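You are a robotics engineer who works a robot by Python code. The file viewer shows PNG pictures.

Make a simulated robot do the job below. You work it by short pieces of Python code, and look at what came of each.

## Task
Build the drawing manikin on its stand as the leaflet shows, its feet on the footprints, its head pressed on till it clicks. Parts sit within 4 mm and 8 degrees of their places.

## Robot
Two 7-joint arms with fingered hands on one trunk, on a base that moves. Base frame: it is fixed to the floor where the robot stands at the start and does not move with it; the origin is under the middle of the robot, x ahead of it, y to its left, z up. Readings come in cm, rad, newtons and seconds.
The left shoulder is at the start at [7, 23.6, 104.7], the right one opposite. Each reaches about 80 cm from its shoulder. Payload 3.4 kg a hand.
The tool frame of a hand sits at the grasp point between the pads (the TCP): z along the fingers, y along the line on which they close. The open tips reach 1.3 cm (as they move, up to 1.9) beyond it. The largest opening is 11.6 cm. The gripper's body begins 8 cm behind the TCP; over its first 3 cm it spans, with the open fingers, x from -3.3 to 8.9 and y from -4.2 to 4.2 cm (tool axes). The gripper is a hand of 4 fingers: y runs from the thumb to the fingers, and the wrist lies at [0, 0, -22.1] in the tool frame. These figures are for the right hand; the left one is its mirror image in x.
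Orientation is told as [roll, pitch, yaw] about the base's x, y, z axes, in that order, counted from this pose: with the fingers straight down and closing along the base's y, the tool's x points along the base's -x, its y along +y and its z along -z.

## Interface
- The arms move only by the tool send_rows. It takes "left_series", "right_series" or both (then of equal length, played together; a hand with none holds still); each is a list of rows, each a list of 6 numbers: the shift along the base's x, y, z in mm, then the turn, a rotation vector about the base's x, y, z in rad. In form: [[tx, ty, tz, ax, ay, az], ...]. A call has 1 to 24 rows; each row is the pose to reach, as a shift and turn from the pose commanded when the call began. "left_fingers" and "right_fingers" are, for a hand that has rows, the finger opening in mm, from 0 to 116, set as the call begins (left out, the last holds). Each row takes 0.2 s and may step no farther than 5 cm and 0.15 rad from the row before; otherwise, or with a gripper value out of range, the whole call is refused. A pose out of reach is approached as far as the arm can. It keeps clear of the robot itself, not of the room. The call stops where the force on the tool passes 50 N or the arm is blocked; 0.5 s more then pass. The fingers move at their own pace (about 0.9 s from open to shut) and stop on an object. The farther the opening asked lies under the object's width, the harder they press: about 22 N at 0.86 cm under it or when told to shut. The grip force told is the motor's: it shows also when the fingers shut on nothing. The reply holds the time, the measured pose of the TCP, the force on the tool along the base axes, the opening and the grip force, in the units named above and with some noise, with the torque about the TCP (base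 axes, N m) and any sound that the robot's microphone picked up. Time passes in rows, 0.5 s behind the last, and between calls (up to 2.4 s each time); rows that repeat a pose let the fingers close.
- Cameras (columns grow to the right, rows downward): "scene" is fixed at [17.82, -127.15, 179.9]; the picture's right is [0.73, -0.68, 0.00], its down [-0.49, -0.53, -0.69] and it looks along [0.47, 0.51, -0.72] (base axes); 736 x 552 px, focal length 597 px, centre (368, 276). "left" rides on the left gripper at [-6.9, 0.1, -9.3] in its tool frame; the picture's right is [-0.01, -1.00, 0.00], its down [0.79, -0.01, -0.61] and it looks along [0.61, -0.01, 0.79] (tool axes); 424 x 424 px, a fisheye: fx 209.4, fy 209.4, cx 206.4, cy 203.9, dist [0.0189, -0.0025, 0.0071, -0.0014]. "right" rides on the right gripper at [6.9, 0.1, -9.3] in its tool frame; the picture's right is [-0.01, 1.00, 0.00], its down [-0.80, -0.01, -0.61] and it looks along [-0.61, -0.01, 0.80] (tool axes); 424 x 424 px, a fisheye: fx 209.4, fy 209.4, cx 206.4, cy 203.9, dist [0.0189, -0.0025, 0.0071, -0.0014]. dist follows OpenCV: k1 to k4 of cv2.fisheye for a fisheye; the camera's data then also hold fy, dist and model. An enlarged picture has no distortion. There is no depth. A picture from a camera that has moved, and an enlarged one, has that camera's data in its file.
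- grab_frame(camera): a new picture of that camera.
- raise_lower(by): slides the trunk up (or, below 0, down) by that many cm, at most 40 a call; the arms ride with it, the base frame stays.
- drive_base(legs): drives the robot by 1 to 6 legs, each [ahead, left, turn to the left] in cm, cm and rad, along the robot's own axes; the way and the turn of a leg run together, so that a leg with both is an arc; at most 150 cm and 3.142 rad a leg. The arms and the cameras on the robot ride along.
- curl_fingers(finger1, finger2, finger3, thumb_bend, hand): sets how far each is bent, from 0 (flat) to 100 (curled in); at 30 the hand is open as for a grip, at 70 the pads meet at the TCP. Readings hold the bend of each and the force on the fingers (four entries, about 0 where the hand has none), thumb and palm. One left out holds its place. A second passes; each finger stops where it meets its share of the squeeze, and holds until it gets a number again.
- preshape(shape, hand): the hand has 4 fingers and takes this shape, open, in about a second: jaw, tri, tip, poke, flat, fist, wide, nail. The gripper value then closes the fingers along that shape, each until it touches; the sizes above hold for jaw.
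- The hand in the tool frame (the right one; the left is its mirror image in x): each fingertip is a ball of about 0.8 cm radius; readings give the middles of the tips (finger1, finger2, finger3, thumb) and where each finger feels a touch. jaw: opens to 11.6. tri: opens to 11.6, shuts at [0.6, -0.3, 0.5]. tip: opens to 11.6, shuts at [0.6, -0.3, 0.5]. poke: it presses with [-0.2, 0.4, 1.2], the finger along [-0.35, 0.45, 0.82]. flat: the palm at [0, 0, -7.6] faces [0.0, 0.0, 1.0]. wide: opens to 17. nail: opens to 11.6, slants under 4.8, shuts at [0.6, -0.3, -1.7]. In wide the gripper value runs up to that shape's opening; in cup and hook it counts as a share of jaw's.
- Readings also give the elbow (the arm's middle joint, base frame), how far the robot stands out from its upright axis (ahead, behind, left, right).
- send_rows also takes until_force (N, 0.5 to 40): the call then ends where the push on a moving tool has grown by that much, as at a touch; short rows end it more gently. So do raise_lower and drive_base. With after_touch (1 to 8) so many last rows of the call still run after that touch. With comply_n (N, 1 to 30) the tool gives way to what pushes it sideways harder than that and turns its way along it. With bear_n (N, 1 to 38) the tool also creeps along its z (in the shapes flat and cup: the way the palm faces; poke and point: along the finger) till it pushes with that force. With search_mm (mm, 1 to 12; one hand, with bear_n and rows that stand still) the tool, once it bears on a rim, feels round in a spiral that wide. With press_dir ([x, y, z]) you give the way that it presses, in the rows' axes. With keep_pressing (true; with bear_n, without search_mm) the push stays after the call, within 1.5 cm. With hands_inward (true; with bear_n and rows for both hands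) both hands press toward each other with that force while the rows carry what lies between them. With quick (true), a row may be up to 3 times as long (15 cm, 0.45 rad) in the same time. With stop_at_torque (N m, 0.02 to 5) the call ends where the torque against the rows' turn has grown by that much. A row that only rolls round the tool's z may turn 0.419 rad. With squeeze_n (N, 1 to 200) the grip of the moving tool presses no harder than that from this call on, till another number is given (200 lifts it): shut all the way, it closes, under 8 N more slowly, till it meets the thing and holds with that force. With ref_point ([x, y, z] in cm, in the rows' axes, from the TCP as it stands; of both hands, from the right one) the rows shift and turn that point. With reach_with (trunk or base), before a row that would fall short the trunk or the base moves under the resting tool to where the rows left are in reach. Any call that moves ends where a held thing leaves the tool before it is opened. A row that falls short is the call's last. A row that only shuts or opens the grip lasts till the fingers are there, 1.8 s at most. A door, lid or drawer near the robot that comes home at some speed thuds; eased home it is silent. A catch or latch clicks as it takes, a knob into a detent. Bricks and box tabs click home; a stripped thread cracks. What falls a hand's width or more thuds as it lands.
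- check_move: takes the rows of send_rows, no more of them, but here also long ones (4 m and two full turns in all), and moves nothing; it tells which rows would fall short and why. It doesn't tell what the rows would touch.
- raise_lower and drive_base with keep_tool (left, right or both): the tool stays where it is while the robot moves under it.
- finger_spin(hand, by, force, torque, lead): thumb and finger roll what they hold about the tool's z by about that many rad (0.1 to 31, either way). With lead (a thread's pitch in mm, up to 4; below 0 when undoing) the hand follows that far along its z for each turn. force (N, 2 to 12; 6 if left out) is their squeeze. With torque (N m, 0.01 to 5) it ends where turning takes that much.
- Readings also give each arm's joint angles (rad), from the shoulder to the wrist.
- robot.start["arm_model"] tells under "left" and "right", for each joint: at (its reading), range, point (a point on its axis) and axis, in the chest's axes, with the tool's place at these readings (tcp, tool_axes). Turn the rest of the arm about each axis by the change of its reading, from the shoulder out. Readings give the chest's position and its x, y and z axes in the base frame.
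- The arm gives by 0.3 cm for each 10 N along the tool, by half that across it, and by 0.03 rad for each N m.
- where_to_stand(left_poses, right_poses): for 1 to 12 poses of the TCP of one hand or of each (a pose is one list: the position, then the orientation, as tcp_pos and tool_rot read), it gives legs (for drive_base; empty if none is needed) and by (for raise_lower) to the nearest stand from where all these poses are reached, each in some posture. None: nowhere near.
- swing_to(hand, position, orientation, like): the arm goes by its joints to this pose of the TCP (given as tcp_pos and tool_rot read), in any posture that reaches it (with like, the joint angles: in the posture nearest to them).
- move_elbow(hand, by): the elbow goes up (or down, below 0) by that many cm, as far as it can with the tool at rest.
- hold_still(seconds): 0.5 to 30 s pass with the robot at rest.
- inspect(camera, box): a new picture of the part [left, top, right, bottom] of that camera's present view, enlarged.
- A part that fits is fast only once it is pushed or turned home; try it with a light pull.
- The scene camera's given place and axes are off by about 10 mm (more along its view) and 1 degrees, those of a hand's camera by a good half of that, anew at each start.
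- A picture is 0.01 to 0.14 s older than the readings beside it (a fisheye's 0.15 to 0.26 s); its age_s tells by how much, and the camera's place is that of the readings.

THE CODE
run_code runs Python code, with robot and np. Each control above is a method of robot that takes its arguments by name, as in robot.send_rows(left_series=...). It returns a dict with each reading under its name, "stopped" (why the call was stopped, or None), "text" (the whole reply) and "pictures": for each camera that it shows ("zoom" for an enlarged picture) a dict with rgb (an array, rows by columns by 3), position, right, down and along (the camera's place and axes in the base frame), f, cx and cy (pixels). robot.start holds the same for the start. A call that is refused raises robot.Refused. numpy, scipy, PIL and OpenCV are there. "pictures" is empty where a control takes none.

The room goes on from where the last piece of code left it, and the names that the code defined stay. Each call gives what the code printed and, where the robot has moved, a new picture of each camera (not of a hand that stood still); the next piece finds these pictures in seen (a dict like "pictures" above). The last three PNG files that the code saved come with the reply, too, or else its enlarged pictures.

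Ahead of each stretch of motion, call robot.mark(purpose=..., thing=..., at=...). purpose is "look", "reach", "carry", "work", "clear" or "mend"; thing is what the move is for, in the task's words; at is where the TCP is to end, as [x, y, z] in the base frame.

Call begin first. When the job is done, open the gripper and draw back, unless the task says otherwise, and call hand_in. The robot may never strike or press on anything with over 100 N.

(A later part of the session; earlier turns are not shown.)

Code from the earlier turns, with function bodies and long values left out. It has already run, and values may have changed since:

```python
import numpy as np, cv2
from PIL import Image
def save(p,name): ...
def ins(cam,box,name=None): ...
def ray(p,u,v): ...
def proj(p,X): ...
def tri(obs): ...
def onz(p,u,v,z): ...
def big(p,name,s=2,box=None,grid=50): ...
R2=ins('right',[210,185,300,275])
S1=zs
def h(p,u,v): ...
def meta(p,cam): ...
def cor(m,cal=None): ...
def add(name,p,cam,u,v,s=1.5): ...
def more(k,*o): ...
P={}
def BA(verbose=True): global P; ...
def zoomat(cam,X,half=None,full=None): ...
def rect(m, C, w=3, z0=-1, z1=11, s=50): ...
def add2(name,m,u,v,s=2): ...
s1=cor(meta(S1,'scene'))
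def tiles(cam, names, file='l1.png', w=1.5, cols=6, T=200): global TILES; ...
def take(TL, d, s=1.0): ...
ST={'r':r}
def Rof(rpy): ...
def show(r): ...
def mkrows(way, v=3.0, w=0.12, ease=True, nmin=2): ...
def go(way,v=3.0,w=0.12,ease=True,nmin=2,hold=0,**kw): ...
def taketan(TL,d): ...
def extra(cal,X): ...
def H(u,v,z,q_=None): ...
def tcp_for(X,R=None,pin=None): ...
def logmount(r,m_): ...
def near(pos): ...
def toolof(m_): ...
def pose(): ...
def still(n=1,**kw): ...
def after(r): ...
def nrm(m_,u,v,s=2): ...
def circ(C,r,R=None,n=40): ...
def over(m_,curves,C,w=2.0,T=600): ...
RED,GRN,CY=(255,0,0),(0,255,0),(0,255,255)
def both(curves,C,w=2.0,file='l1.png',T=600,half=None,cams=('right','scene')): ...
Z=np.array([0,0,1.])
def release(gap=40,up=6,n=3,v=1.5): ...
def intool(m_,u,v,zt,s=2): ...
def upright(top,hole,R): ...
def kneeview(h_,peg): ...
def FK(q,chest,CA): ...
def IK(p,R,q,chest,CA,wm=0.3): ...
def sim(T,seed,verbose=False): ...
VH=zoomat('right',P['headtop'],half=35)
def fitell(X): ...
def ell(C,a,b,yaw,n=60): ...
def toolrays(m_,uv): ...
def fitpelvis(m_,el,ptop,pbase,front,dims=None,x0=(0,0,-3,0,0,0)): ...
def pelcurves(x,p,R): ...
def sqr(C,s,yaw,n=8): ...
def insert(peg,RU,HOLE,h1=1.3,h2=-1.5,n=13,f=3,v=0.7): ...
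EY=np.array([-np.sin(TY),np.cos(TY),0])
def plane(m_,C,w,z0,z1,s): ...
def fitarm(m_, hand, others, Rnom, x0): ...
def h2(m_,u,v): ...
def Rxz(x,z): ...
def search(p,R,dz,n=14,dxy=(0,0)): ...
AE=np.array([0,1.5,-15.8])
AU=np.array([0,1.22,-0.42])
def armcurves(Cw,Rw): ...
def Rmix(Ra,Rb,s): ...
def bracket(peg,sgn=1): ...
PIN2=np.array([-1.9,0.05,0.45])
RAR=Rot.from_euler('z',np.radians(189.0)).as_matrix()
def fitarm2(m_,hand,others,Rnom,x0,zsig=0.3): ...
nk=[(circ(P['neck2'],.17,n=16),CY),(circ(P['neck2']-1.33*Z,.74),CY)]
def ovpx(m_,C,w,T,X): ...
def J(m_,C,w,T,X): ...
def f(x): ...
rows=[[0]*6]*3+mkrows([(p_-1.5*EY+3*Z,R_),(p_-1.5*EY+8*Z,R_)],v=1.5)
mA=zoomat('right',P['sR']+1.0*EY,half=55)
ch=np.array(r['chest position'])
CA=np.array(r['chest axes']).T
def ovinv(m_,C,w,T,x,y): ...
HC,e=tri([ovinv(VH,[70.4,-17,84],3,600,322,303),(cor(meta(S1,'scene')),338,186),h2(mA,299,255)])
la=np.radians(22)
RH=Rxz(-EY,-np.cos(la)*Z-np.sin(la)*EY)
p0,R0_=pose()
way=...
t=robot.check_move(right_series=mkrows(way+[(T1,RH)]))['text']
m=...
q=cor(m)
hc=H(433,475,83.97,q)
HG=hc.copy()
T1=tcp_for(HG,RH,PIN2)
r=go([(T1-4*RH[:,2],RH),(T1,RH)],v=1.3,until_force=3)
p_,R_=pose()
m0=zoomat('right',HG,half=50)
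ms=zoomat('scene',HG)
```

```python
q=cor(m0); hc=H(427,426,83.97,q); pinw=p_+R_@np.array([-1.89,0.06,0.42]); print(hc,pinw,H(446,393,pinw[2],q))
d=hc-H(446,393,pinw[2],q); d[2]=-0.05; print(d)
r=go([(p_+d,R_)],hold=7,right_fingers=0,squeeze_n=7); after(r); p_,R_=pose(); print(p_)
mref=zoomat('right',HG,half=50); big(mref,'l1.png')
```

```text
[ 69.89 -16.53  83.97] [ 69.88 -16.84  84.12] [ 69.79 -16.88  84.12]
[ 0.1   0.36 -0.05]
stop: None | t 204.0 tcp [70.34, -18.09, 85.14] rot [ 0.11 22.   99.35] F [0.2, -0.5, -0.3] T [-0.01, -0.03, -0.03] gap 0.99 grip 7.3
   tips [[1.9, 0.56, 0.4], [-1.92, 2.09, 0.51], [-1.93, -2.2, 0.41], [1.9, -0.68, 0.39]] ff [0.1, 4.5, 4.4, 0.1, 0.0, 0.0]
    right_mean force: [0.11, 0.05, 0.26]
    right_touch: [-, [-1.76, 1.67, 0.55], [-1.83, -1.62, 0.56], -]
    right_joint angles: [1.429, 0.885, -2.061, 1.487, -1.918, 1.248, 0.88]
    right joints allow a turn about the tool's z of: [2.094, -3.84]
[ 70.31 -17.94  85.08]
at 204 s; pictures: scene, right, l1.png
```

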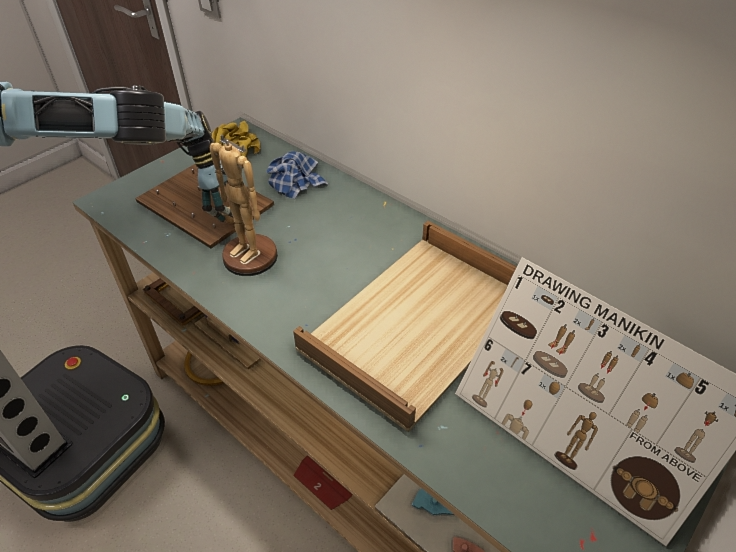

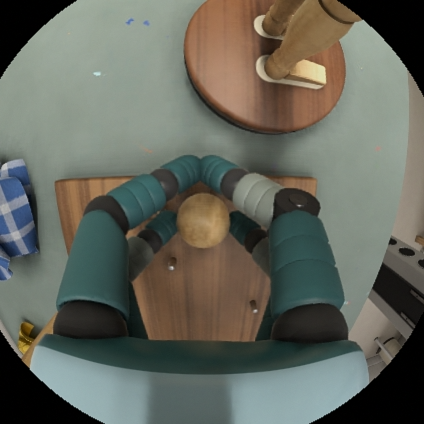

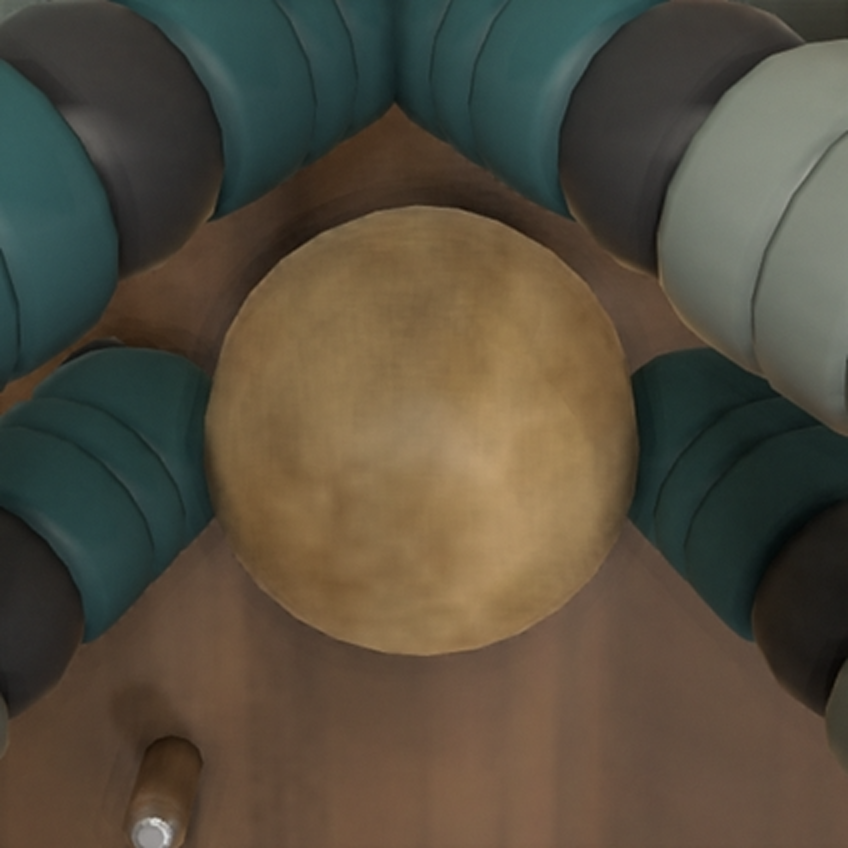

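```python
robot.mark(purpose='carry',thing='head',at=[67.3,-31,115.3])
GRH=(p_.copy(),R_.copy())
r=go([(p_+[0,1.0,3.0],R_)],v=0.8); after(r); p_,R_=pose()
m=zoomat('right',p_+R_@PIN2,half=50); big(m,'l1.png')
```

```text
stop: None | t 206.1 tcp [70.35, -17.23, 88.04] rot [ 0.11 22.   99.35] F [-0.7, -0.6, -0.6] T [0.01, 0.01, 0.03] gap 1.0 grip 6.9
   tips [[1.9, 0.56, 0.4], [-1.92, 2.09, 0.51], [-1.93, -2.2, 0.41], [1.9, -0.68, 0.39]] ff [0.1, 5.2, 5.3, 0.1, 0.0, 0.1]
    right_touch: [-, [-1.78, 1.68, 0.58], [-1.77, -1.6, 0.6], -]
    right_joint angles: [1.485, 0.911, -2.039, 1.553, -1.902, 1.319, 0.885]
    right joints allow a turn about the tool's z of: [2.094, -3.84]
at 206 s; pictures: scene, right, l1.png
```

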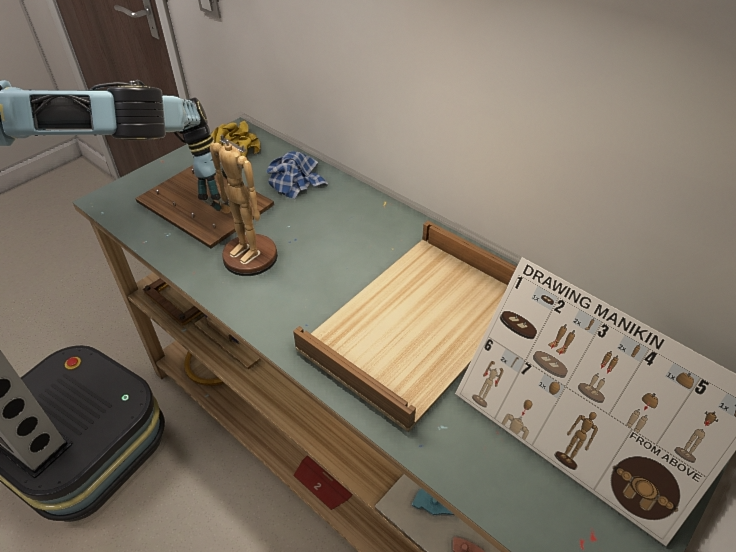

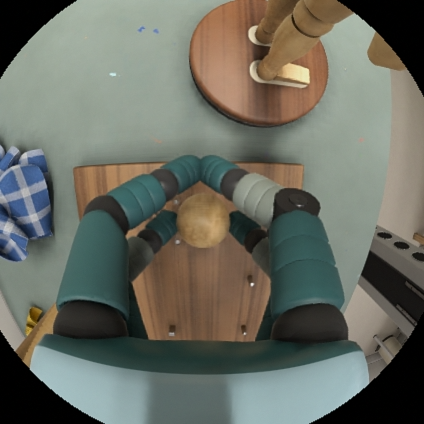

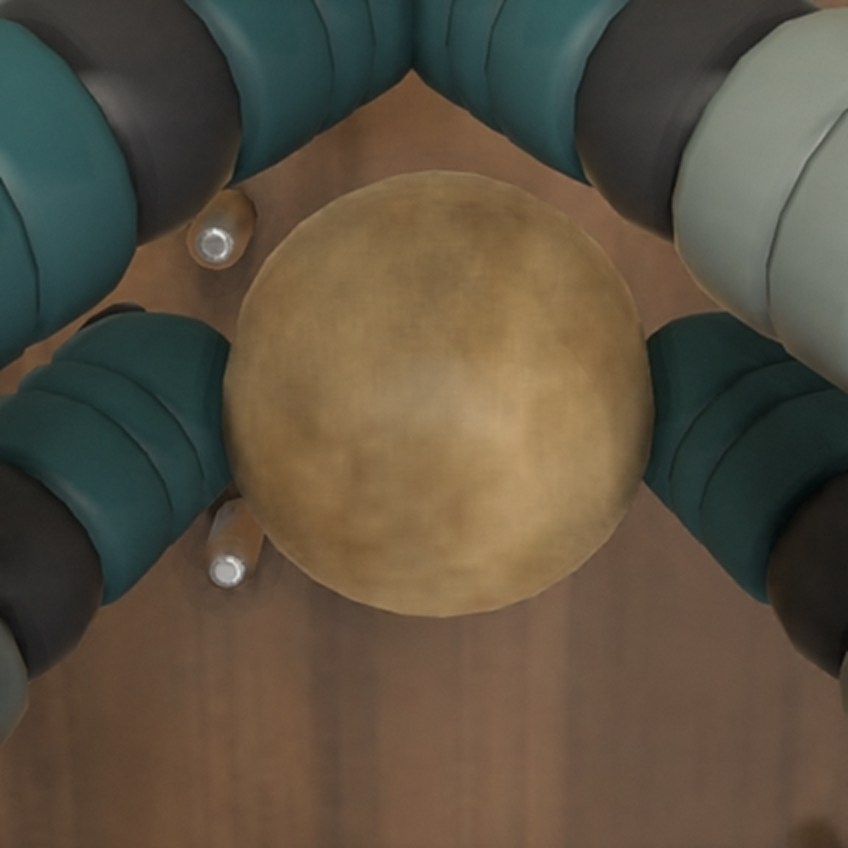

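```python
def headc(m_,l,rr,rad=1.65):
    p,R=toolof(m_); q=cor(m_); o,d1=ray(q,*(np.array(l)/2-.25)); _,d2=ray(q,*(np.array(rr)/2-.25))
    d=(d1+d2); d/=np.linalg.norm(d); a=np.arccos(d1@d2)/2; return R.T@(o+d*rad/np.sin(a)-p)
print(headc(m0,(214,426),(639,426)),toolof(m0)[1].T@(hc-toolof(m0)[0]),headc(mref,(205,440),(638,440)),headc(m,(223,402),(655,402)))
HCt=headc(m,(223,402),(655,402))+(toolof(m0)[1].T@(hc-toolof(m0)[0])-headc(m0,(214,426),(639,426)))
HOLE=HCt+GRH[1].T@np.array([0,0,-2.55]); print(HCt,HOLE)
r=robot.raise_lower(by=9); ST['r']=r; show(r); after(r)
p0,R0_=pose(); RU=GRH[1]
T2=tcp_for(P['neck2']+5.3*EY+1.3*Z,RU,HOLE); print(T2)
way=[([69.8,-17,108],RU),([68.5,-18.5,116.5],RU),(T2+[0.2,2,0.3],RU),(T2,RU)]
t=robot.check_move(right_series=mkrows(way+[(tcp_for(P['neck2']+1*Z,RU,HOLE),RU),(tcp_for(P['neck2']-1.5*Z,RU,HOLE),RU)]))['text']; print(t)
if t.startswith('every') and min(r['right_finger forces'][1:3])>2:
    r=go(way,v=2.2); after(r)
    p_,R_=pose(); h_=p_+R_@HOLE; print(p_,T2,'hole',h_)
    m=zoomat('right',h_-1.5*EY+1.5*Z,half=70); big(m,'l1.png')
    ms=zoomat('scene',h_); big(ms,'l2.png',box=(200,130,540,420),s=3)
    mL=zoomat('left',h_); big(mL,'l3.png')
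```

```text
[-1.98  0.01  0.17] [-2.23 -0.    0.44] [-1.63  0.17  0.23] [-1.59  0.17  0.22]
[-1.84  0.16  0.49] [-2.8   0.16  2.85]
stop: None | t 210.0 tcp [70.38, -17.03, 96.91] rot [ 0.11 22.   99.35] F [-0.1, 0.1, -1.2] T [-0.04, 0.0, 0.01] gap 1.0 grip 6.9
   tips [[1.9, 0.56, 0.4], [-1.92, 2.09, 0.51], [-1.93, -2.2, 0.41], [1.9, -0.68, 0.39]] ff [0.0, 5.1, 5.2, 0.0, 0.1, 0.0]
    right_touch: [-, [-1.8, 1.66, 0.61], [-1.76, -1.61, 0.59], -]
    right_joint angles: [1.51, 0.904, -2.072, 1.557, -1.887, 1.309, 0.89]
[ 66.49 -25.67 117.83]
every row is in reach
right fingertips at the last pose, as now bent (base frame): [[67.1, -32.9, 115.4], [64.9, -29.7, 114.0], [69.2, -29.0, 114.0], [68.3, -32.7, 115.4]]
stop: None | t 214.3 tcp [66.71, -25.69, 117.96] rot [ 0.11 22.   99.35] F [-0.8, -0.2, -0.9] T [0.02, -0.02, 0.0] gap 1.0 grip 6.7
   tips [[1.9, 0.56, 0.4], [-1.92, 2.09, 0.51], [-1.92, -2.13, 0.44], [1.9, -0.68, 0.39]] ff [0.0, 5.1, 5.2, 0.0, 0.0, 0.1]
    right_touch: [-, [-1.83, 1.54, 0.6], [-1.79, -1.56, 0.61], -]
    right_joint angles: [1.923, 1.391, -1.881, 1.939, -1.813, 1.81, 0.604]
    right joints allow a turn about the tool's z of: [2.269, -3.491]
[ 66.59 -25.62 117.94] [ 66.49 -25.67 117.83] hole [ 66.18 -24.14 114.25]
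at 216 s; pictures: scene, right, left, l1.png, l2.png, l3.png
```

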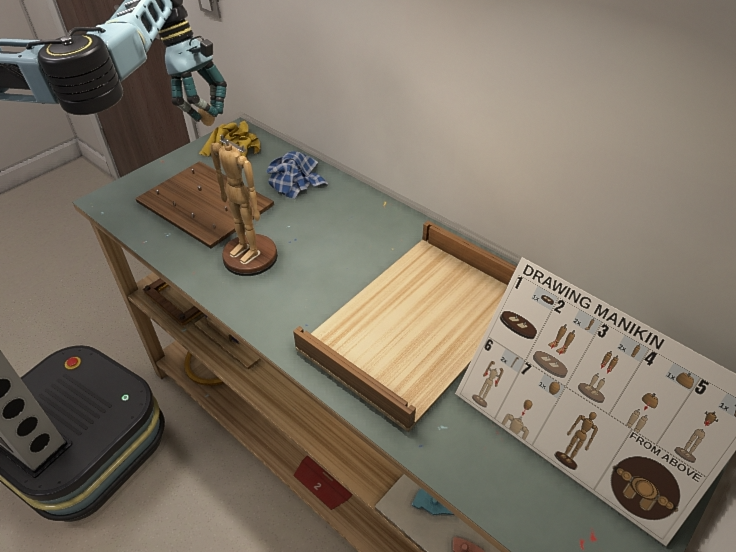

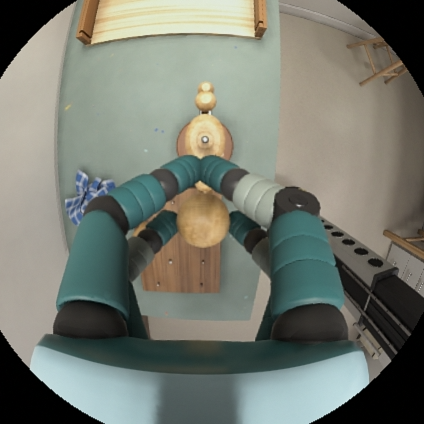

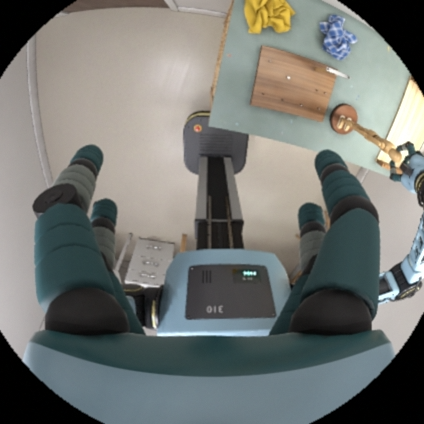

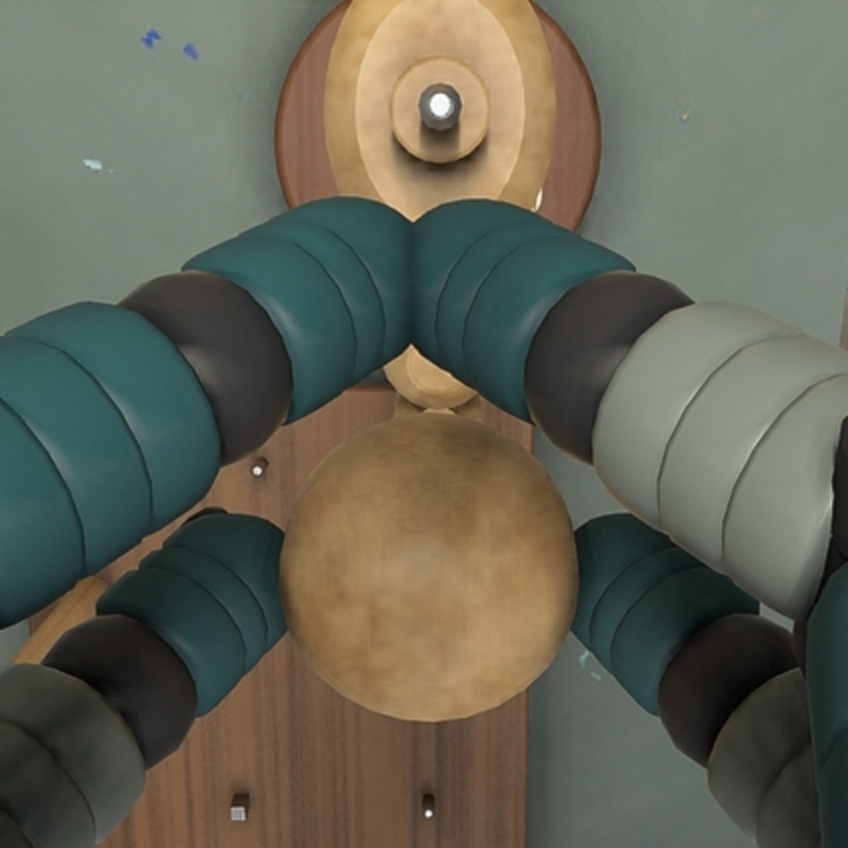

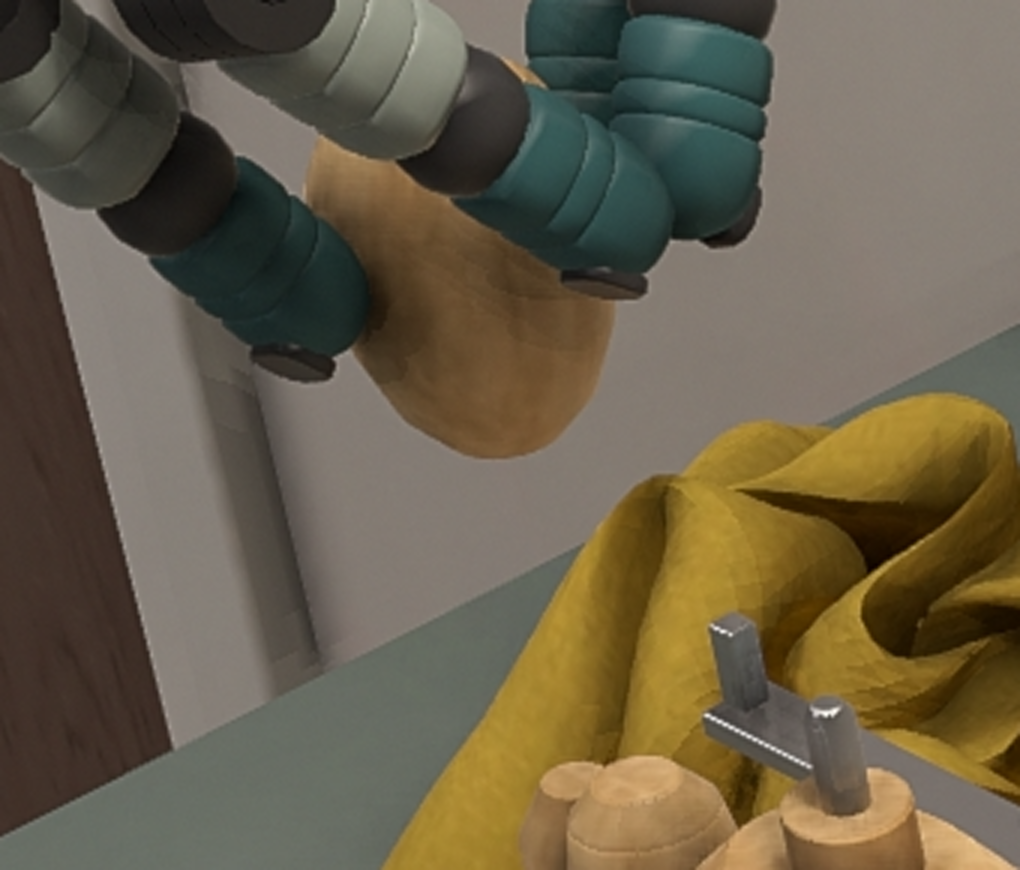

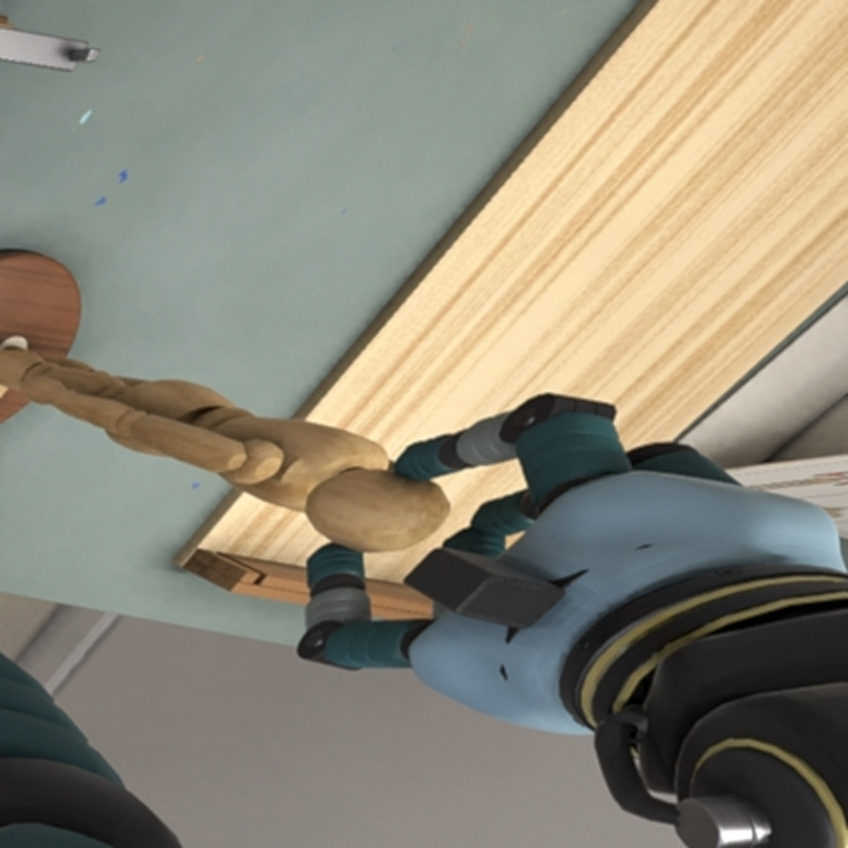

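```python
prof=[(0,.68),(0.5,1.08),(1.2,1.42),(2.55,1.65),(3.5,1.35),(4.1,.75)]
def hcurves(b,R=None): return [(circ(np.array(b)+(Z if R is None else R[:,2])*z,rr,R,n=36),RED if i else CY) for i,(z,rr) in enumerate(prof)]
s1m=dict(meta(S1,'scene'),rgb=np.asarray(S1['rgb']).astype(np.uint8)); b0=np.array([70.0,-16.75,81.42])
print(headc(m,(281,572),(579,572)))
peg=H(440,104,112.84,cor(m)); print(peg,'scene',onz(cor(ms),200+826/3-.33,130+706/3-.33,112.84))
Image.fromarray(np.vstack([np.hstack([over(s1m,hcurves(b0),b0+2*Z,3),over(ms,hcurves(h_),h_+2*Z,3)]),np.hstack([over(m,hcurves(h_),h_+2*Z,3),over(mL,hcurves(h_),h_+2*Z,5)])])).save('l1.png')
```

```text
[-1.61  0.18  0.3 ]
[ 66.91 -29.45 112.84] scene [ 66.91 -29.45 112.84]
at 216 s; pictures: l1.png
```

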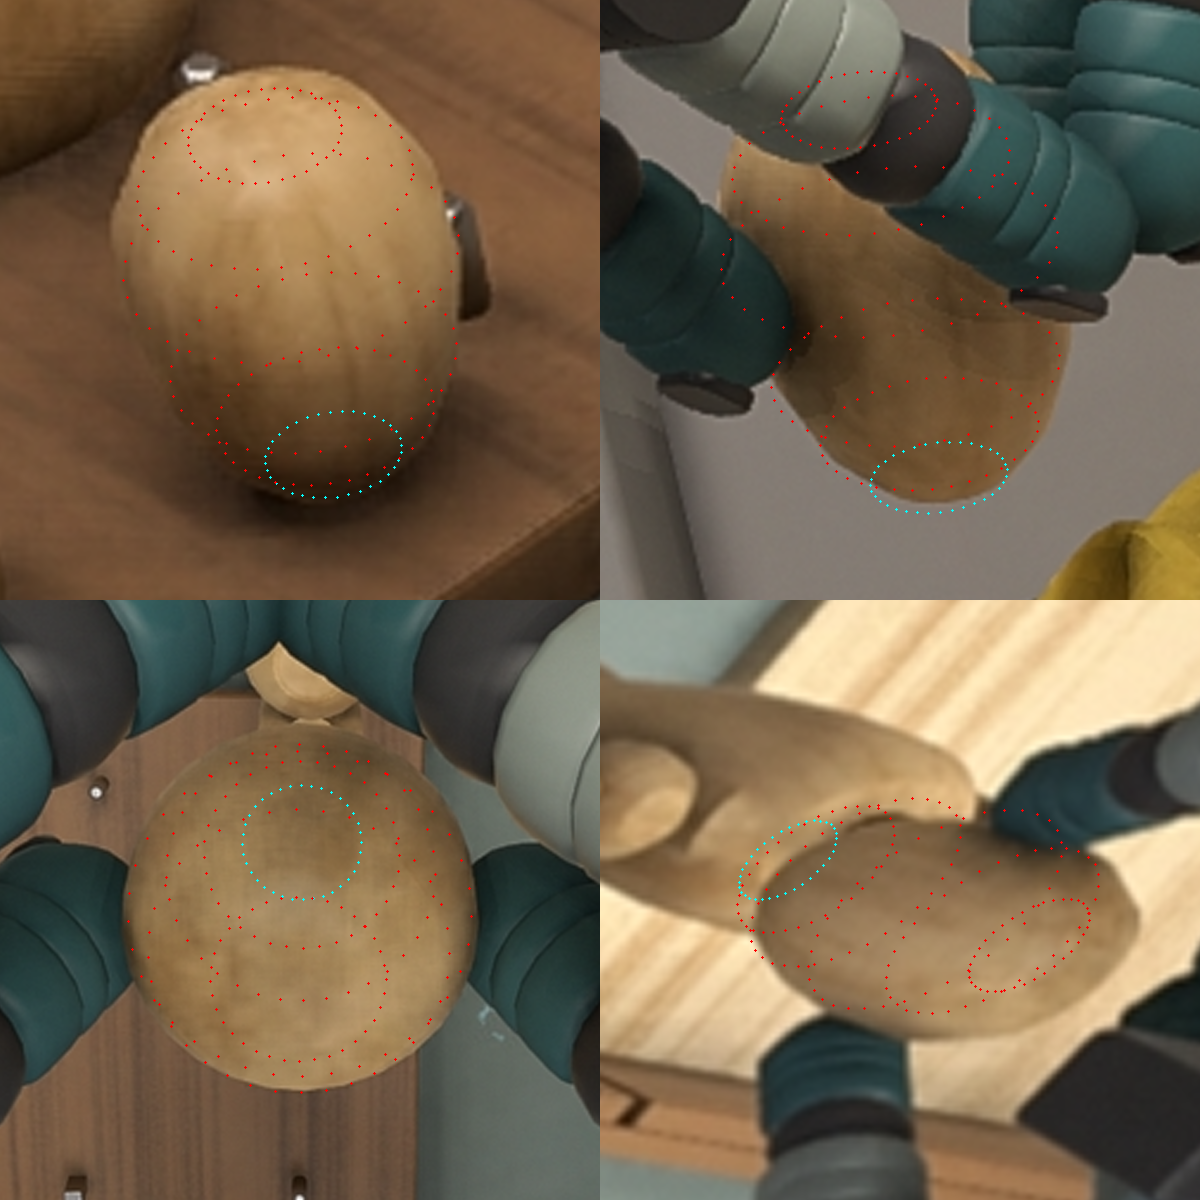

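```python
peg=peg+[-0.03,0.02,0]
r=insert(peg,RU,HOLE,h1=0.9,h2=-1.35,n=13,f=3,v=0.8)
p_,R_=pose(); h_=p_+R_@HOLE
m=zoomat('right',h_+2.5*Z,half=50); ms=zoomat('scene',h_)
Image.fromarray(np.hstack([over(m,hcurves(h_),h_+2*Z,3),over(ms,hcurves(h_)+nk,h_+1*Z,3.5)])).save('l1.png')
```

```text
stop: stopped in row 16 (right hand): the force on the tool changed by as much as was asked; the commanded pose now lies on the row's line, as far along as the tool got | t 222.8 tcp [67.38, -31.09, 116.39] rot [-0.11 22.29 99.24] F [-0.5, -0.6, 1.3] T [0.04, -0.01, 0.01] gap 1.03 grip 6.2
   tips [[1.9, 0.56, 0.4], [-1.92, 2.09, 0.51], [-1.92, -2.13, 0.44], [1.9, -0.68, 0.39]] ff [0.0, 6.1, 5.9, 0.1, 0.1, 0.0]
    right_touch: [-, [-1.79, 1.74, 0.59], [-1.78, -1.65, 0.66], -]
    right_joint angles: [1.883, 1.494, -1.874, 1.876, -1.895, 1.745, 0.452]
    right joints allow a turn about the tool's z of: [2.443, -3.316]
    stopped in row 16 (right hand): the force on the tool changed by as much as was asked; the commanded pose now lies on the row's line, as far along as the tool got
[ 67.34 -31.   116.28] bottom [ 66.94 -29.52 112.58]
at 223 s; pictures: scene, right, l1.png
```

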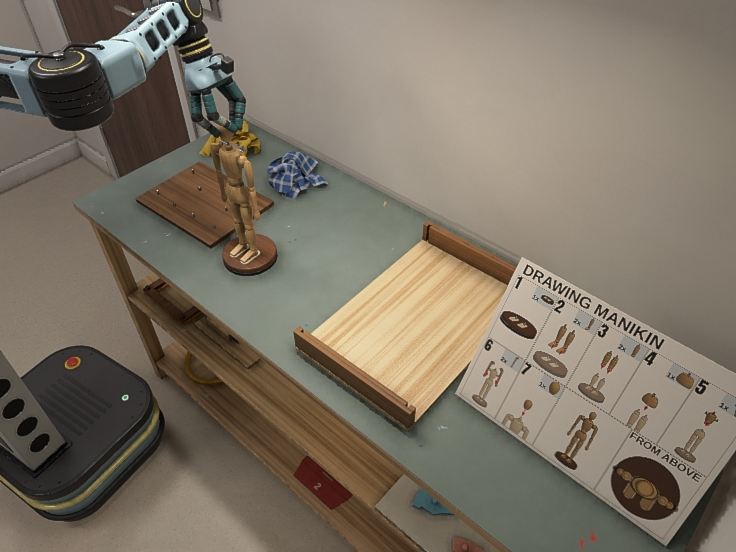

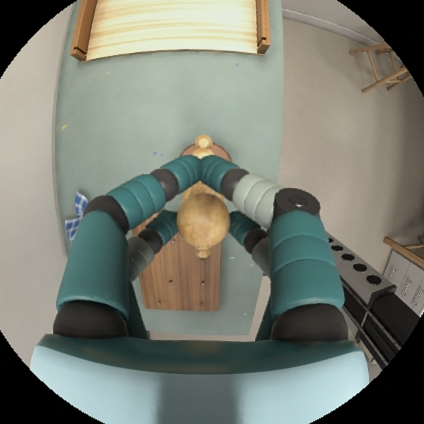

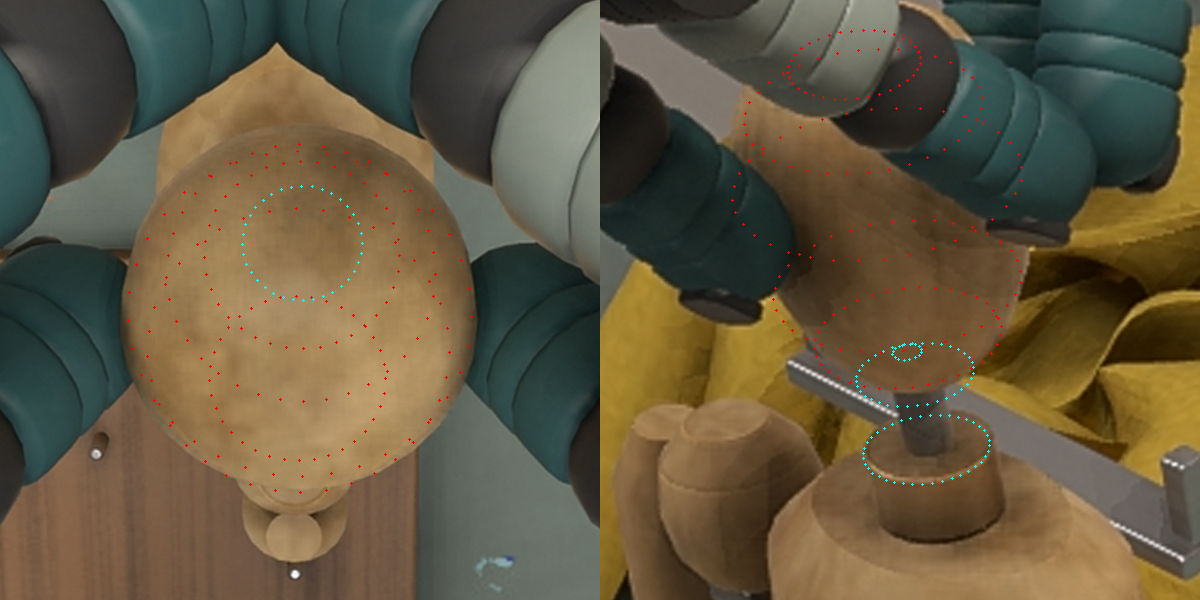

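```python
robot.mark(purpose='work',thing='head',at=(p_-1.3*Z).tolist())
r=go([(p_-0.6*Z,R_)],v=0.1,ease=False,hold=2,until_force=4); after(r)
p_,R_=pose(); h_=p_+R_@HOLE; print(h_)
m=zoomat('right',h_+2.5*Z,half=50); ms=zoomat('scene',h_)
Image.fromarray(np.hstack([over(m,hcurves(h_),h_+2*Z,3),over(ms,hcurves(h_)+nk,h_+1*Z,3.5)])).save('l1.png')
```

```text
stop: stopped in row 4 (right hand): the force on the tool changed by as much as was asked; the commanded pose now lies on the row's line, as far along as the tool got | t 225.0 tcp [67.41, -31.06, 116.38] rot [-0.11 22.29 99.24] F [0.1, -0.3, 2.6] T [0.04, -0.02, -0.04] gap 1.03 grip 6.5
   tips [[1.9, 0.56, 0.4], [-1.92, 2.09, 0.51], [-1.92, -2.13, 0.44], [1.9, -0.68, 0.39]] ff [0.1, 6.5, 6.3, 0.0, 0.0, 0.0]
    right_touch: [-, [-1.79, 1.69, 0.57], [-1.78, -1.56, 0.63], -]
    right_joint angles: [1.88, 1.492, -1.871, 1.874, -1.895, 1.744, 0.452]
    right joints allow a turn about the tool's z of: [2.443, -3.316]
    stopped in row 4 (right hand): the force on the tool changed by as much as was asked; the commanded pose now lies on the row's line, as far along as the tool got
[ 66.96 -29.5  112.57]
at 226 s; pictures: scene, l1.png
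```

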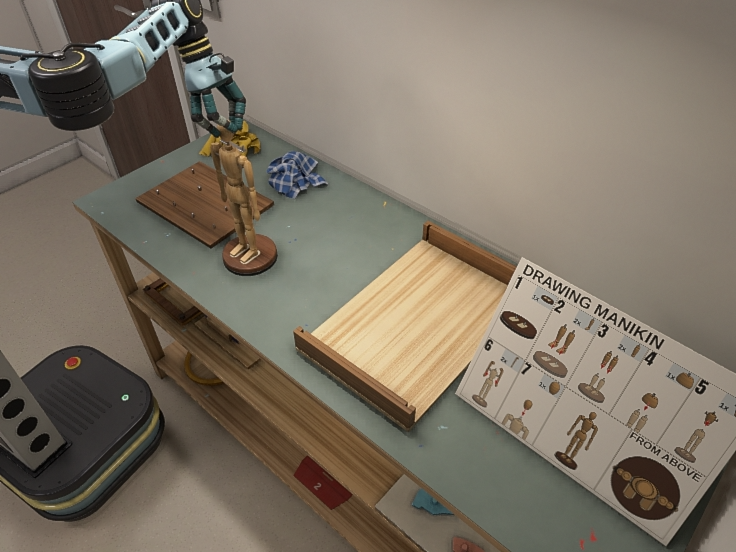

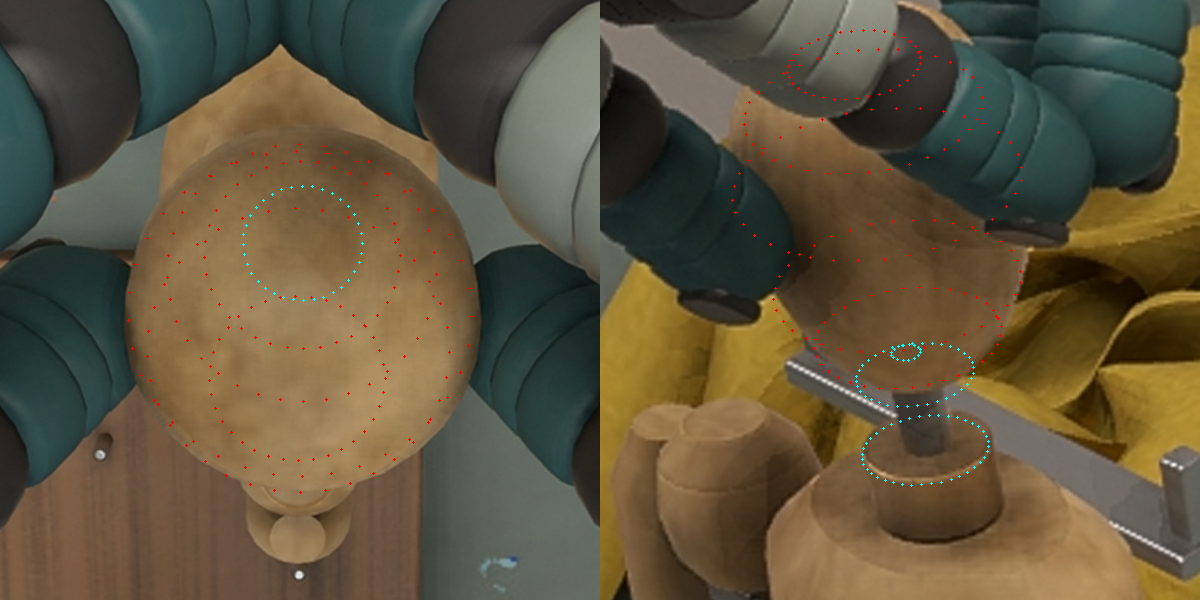

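```python
mL=zoomat('left',h_); CC=P['neck2']+0.7*Z
Image.fromarray(over(ms,[],CC,2.8,T=1000)).save('l1.png'); Image.fromarray(over(mL,[],CC,5,T=1000)).save('l2.png')
Image.fromarray(over(s1m,[],b0+2*Z,2.8,T=1000)).save('l3.png')
```

```text
at 228 s; pictures: l1.png, l2.png, l3.png
```

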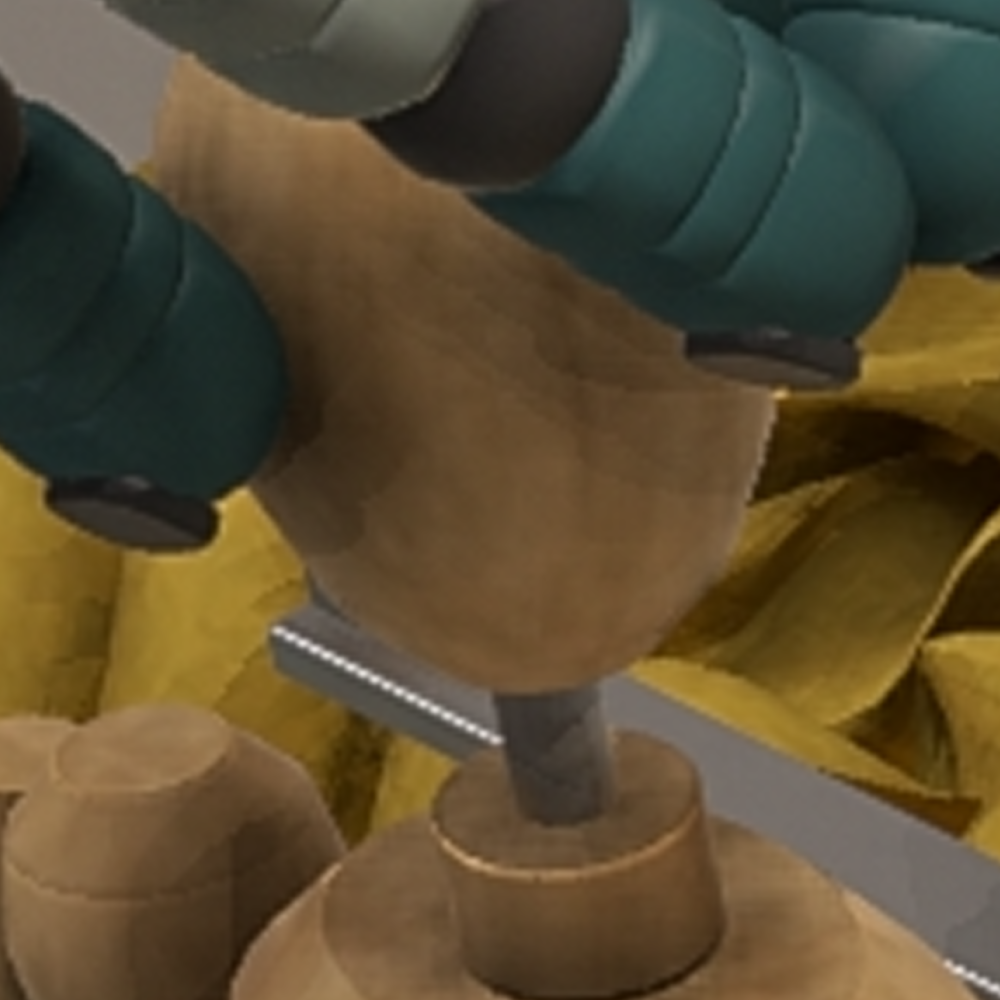

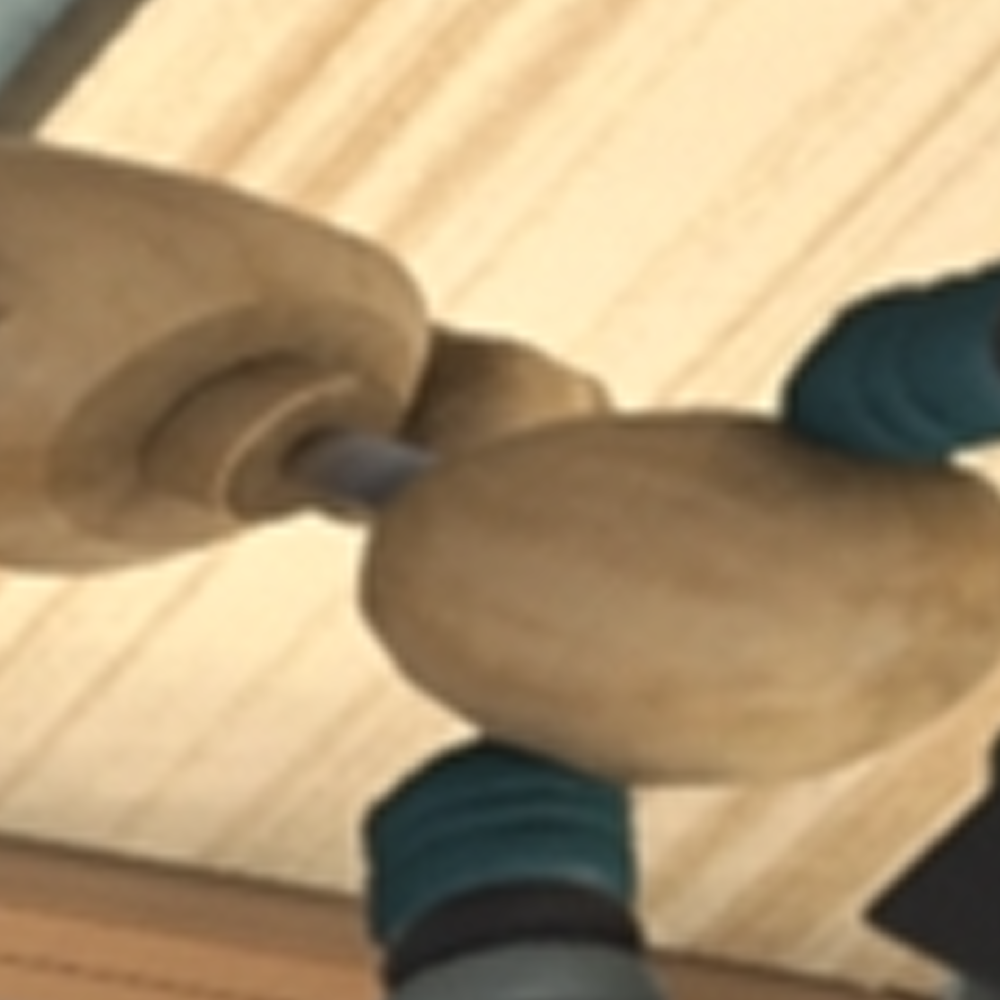

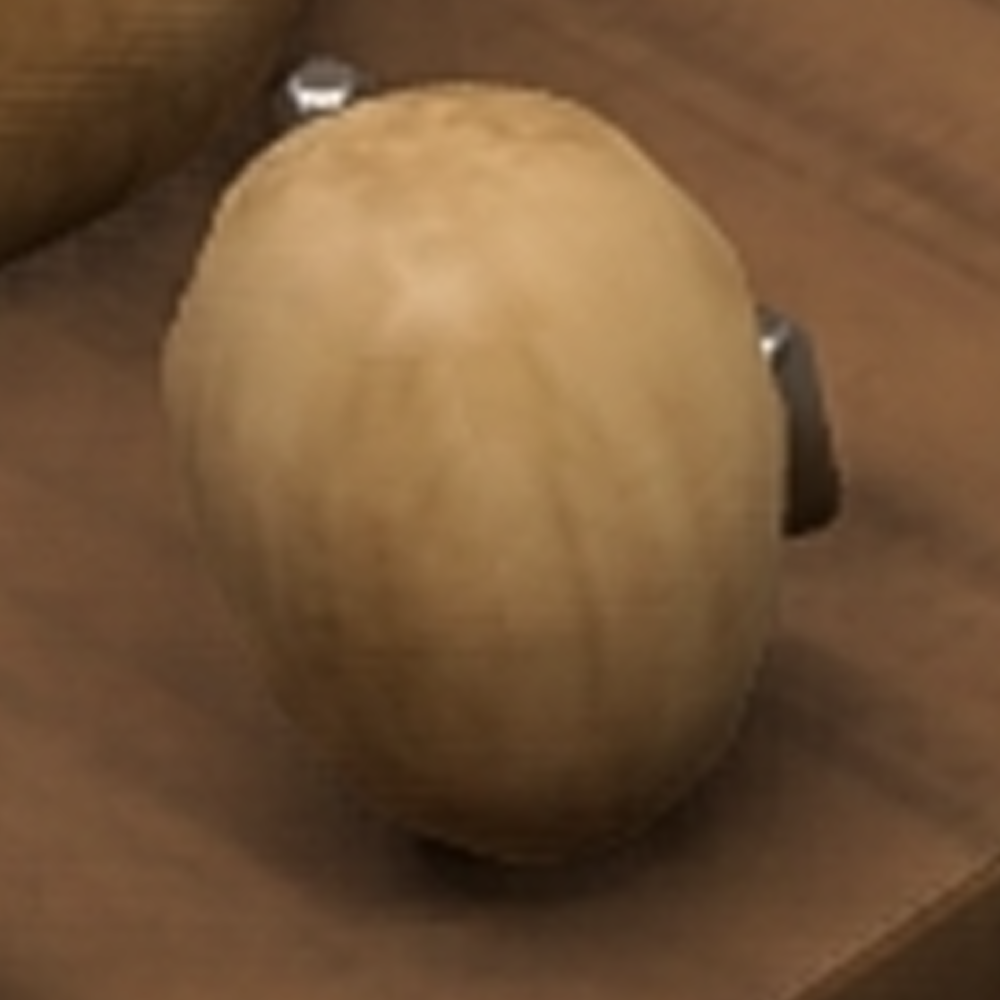

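```python
print(P.keys()); print(CC, HOLE, RU)
print(pose())
```

```text
dict_keys(['blue', 'blue2', 'corner', 'cornerB', 'cornerL', 'cyan', 'emptyF', 'neck', 'peg2', 'peg3', 'pegL', 'pegR', 'pelvis', 'shL', 'shR', 'shinL', 'shinR', 'thighF', 'ballL', 'ballR', 'upL', 'upR', 'thighB', 'headtop', 'f1', 'th', 'f2', 'f3', 'hole', 's1', 's2', 't1', 't2', 'waist', 'neck2', 'sR', 'sL'])
[ 66.94 -29.43 113.54] [-2.8   0.16  2.85] [[ 0.15 -0.99  0.06]
 [-0.91 -0.16 -0.37]
 [ 0.38  0.   -0.93]]
(array([ 67.36, -30.99, 116.26]), array([[ 0.15, -0.99,  0.06],
       [-0.91, -0.16, -0.37],
       [ 0.38, -0.  , -0.93]]))
at 230 s; pictures: none, as the robot has not moved
```

```python
ms=zoomat('scene',CC,half=30); mL=zoomat('left',CC,half=25); 
print(ms['rgb'].shape,ms['f'],mL['rgb'].shape,mL['f'], cor(mL)['position'], cor(ms)['position'])
from PIL import Image
a=over(ms,[],CC+0.8*Z,w=4,T=1000); b=over(mL,[],CC+0.8*Z,w=4,T=1000)
Image.fromarray(a).save('a.png'); Image.fromarray(b).save('b.png')
mR=zoomat('right',CC,half=70); Image.fromarray(mR['rgb']).resize((1000,1000),Image.BICUBIC).save('c.png')
print(prof)
```

```text
(552, 736, 3) 7320.7 (424, 424, 3) 602.0 [ 65.53  27.13 156.48] [  17.58 -127.3   179.44]
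[(0, 0.68), (0.5, 1.08), (1.2, 1.42), (2.55, 1.65), (3.5, 1.35), (4.1, 0.75)]
at 233 s; pictures: a.png, b.png, c.png
```

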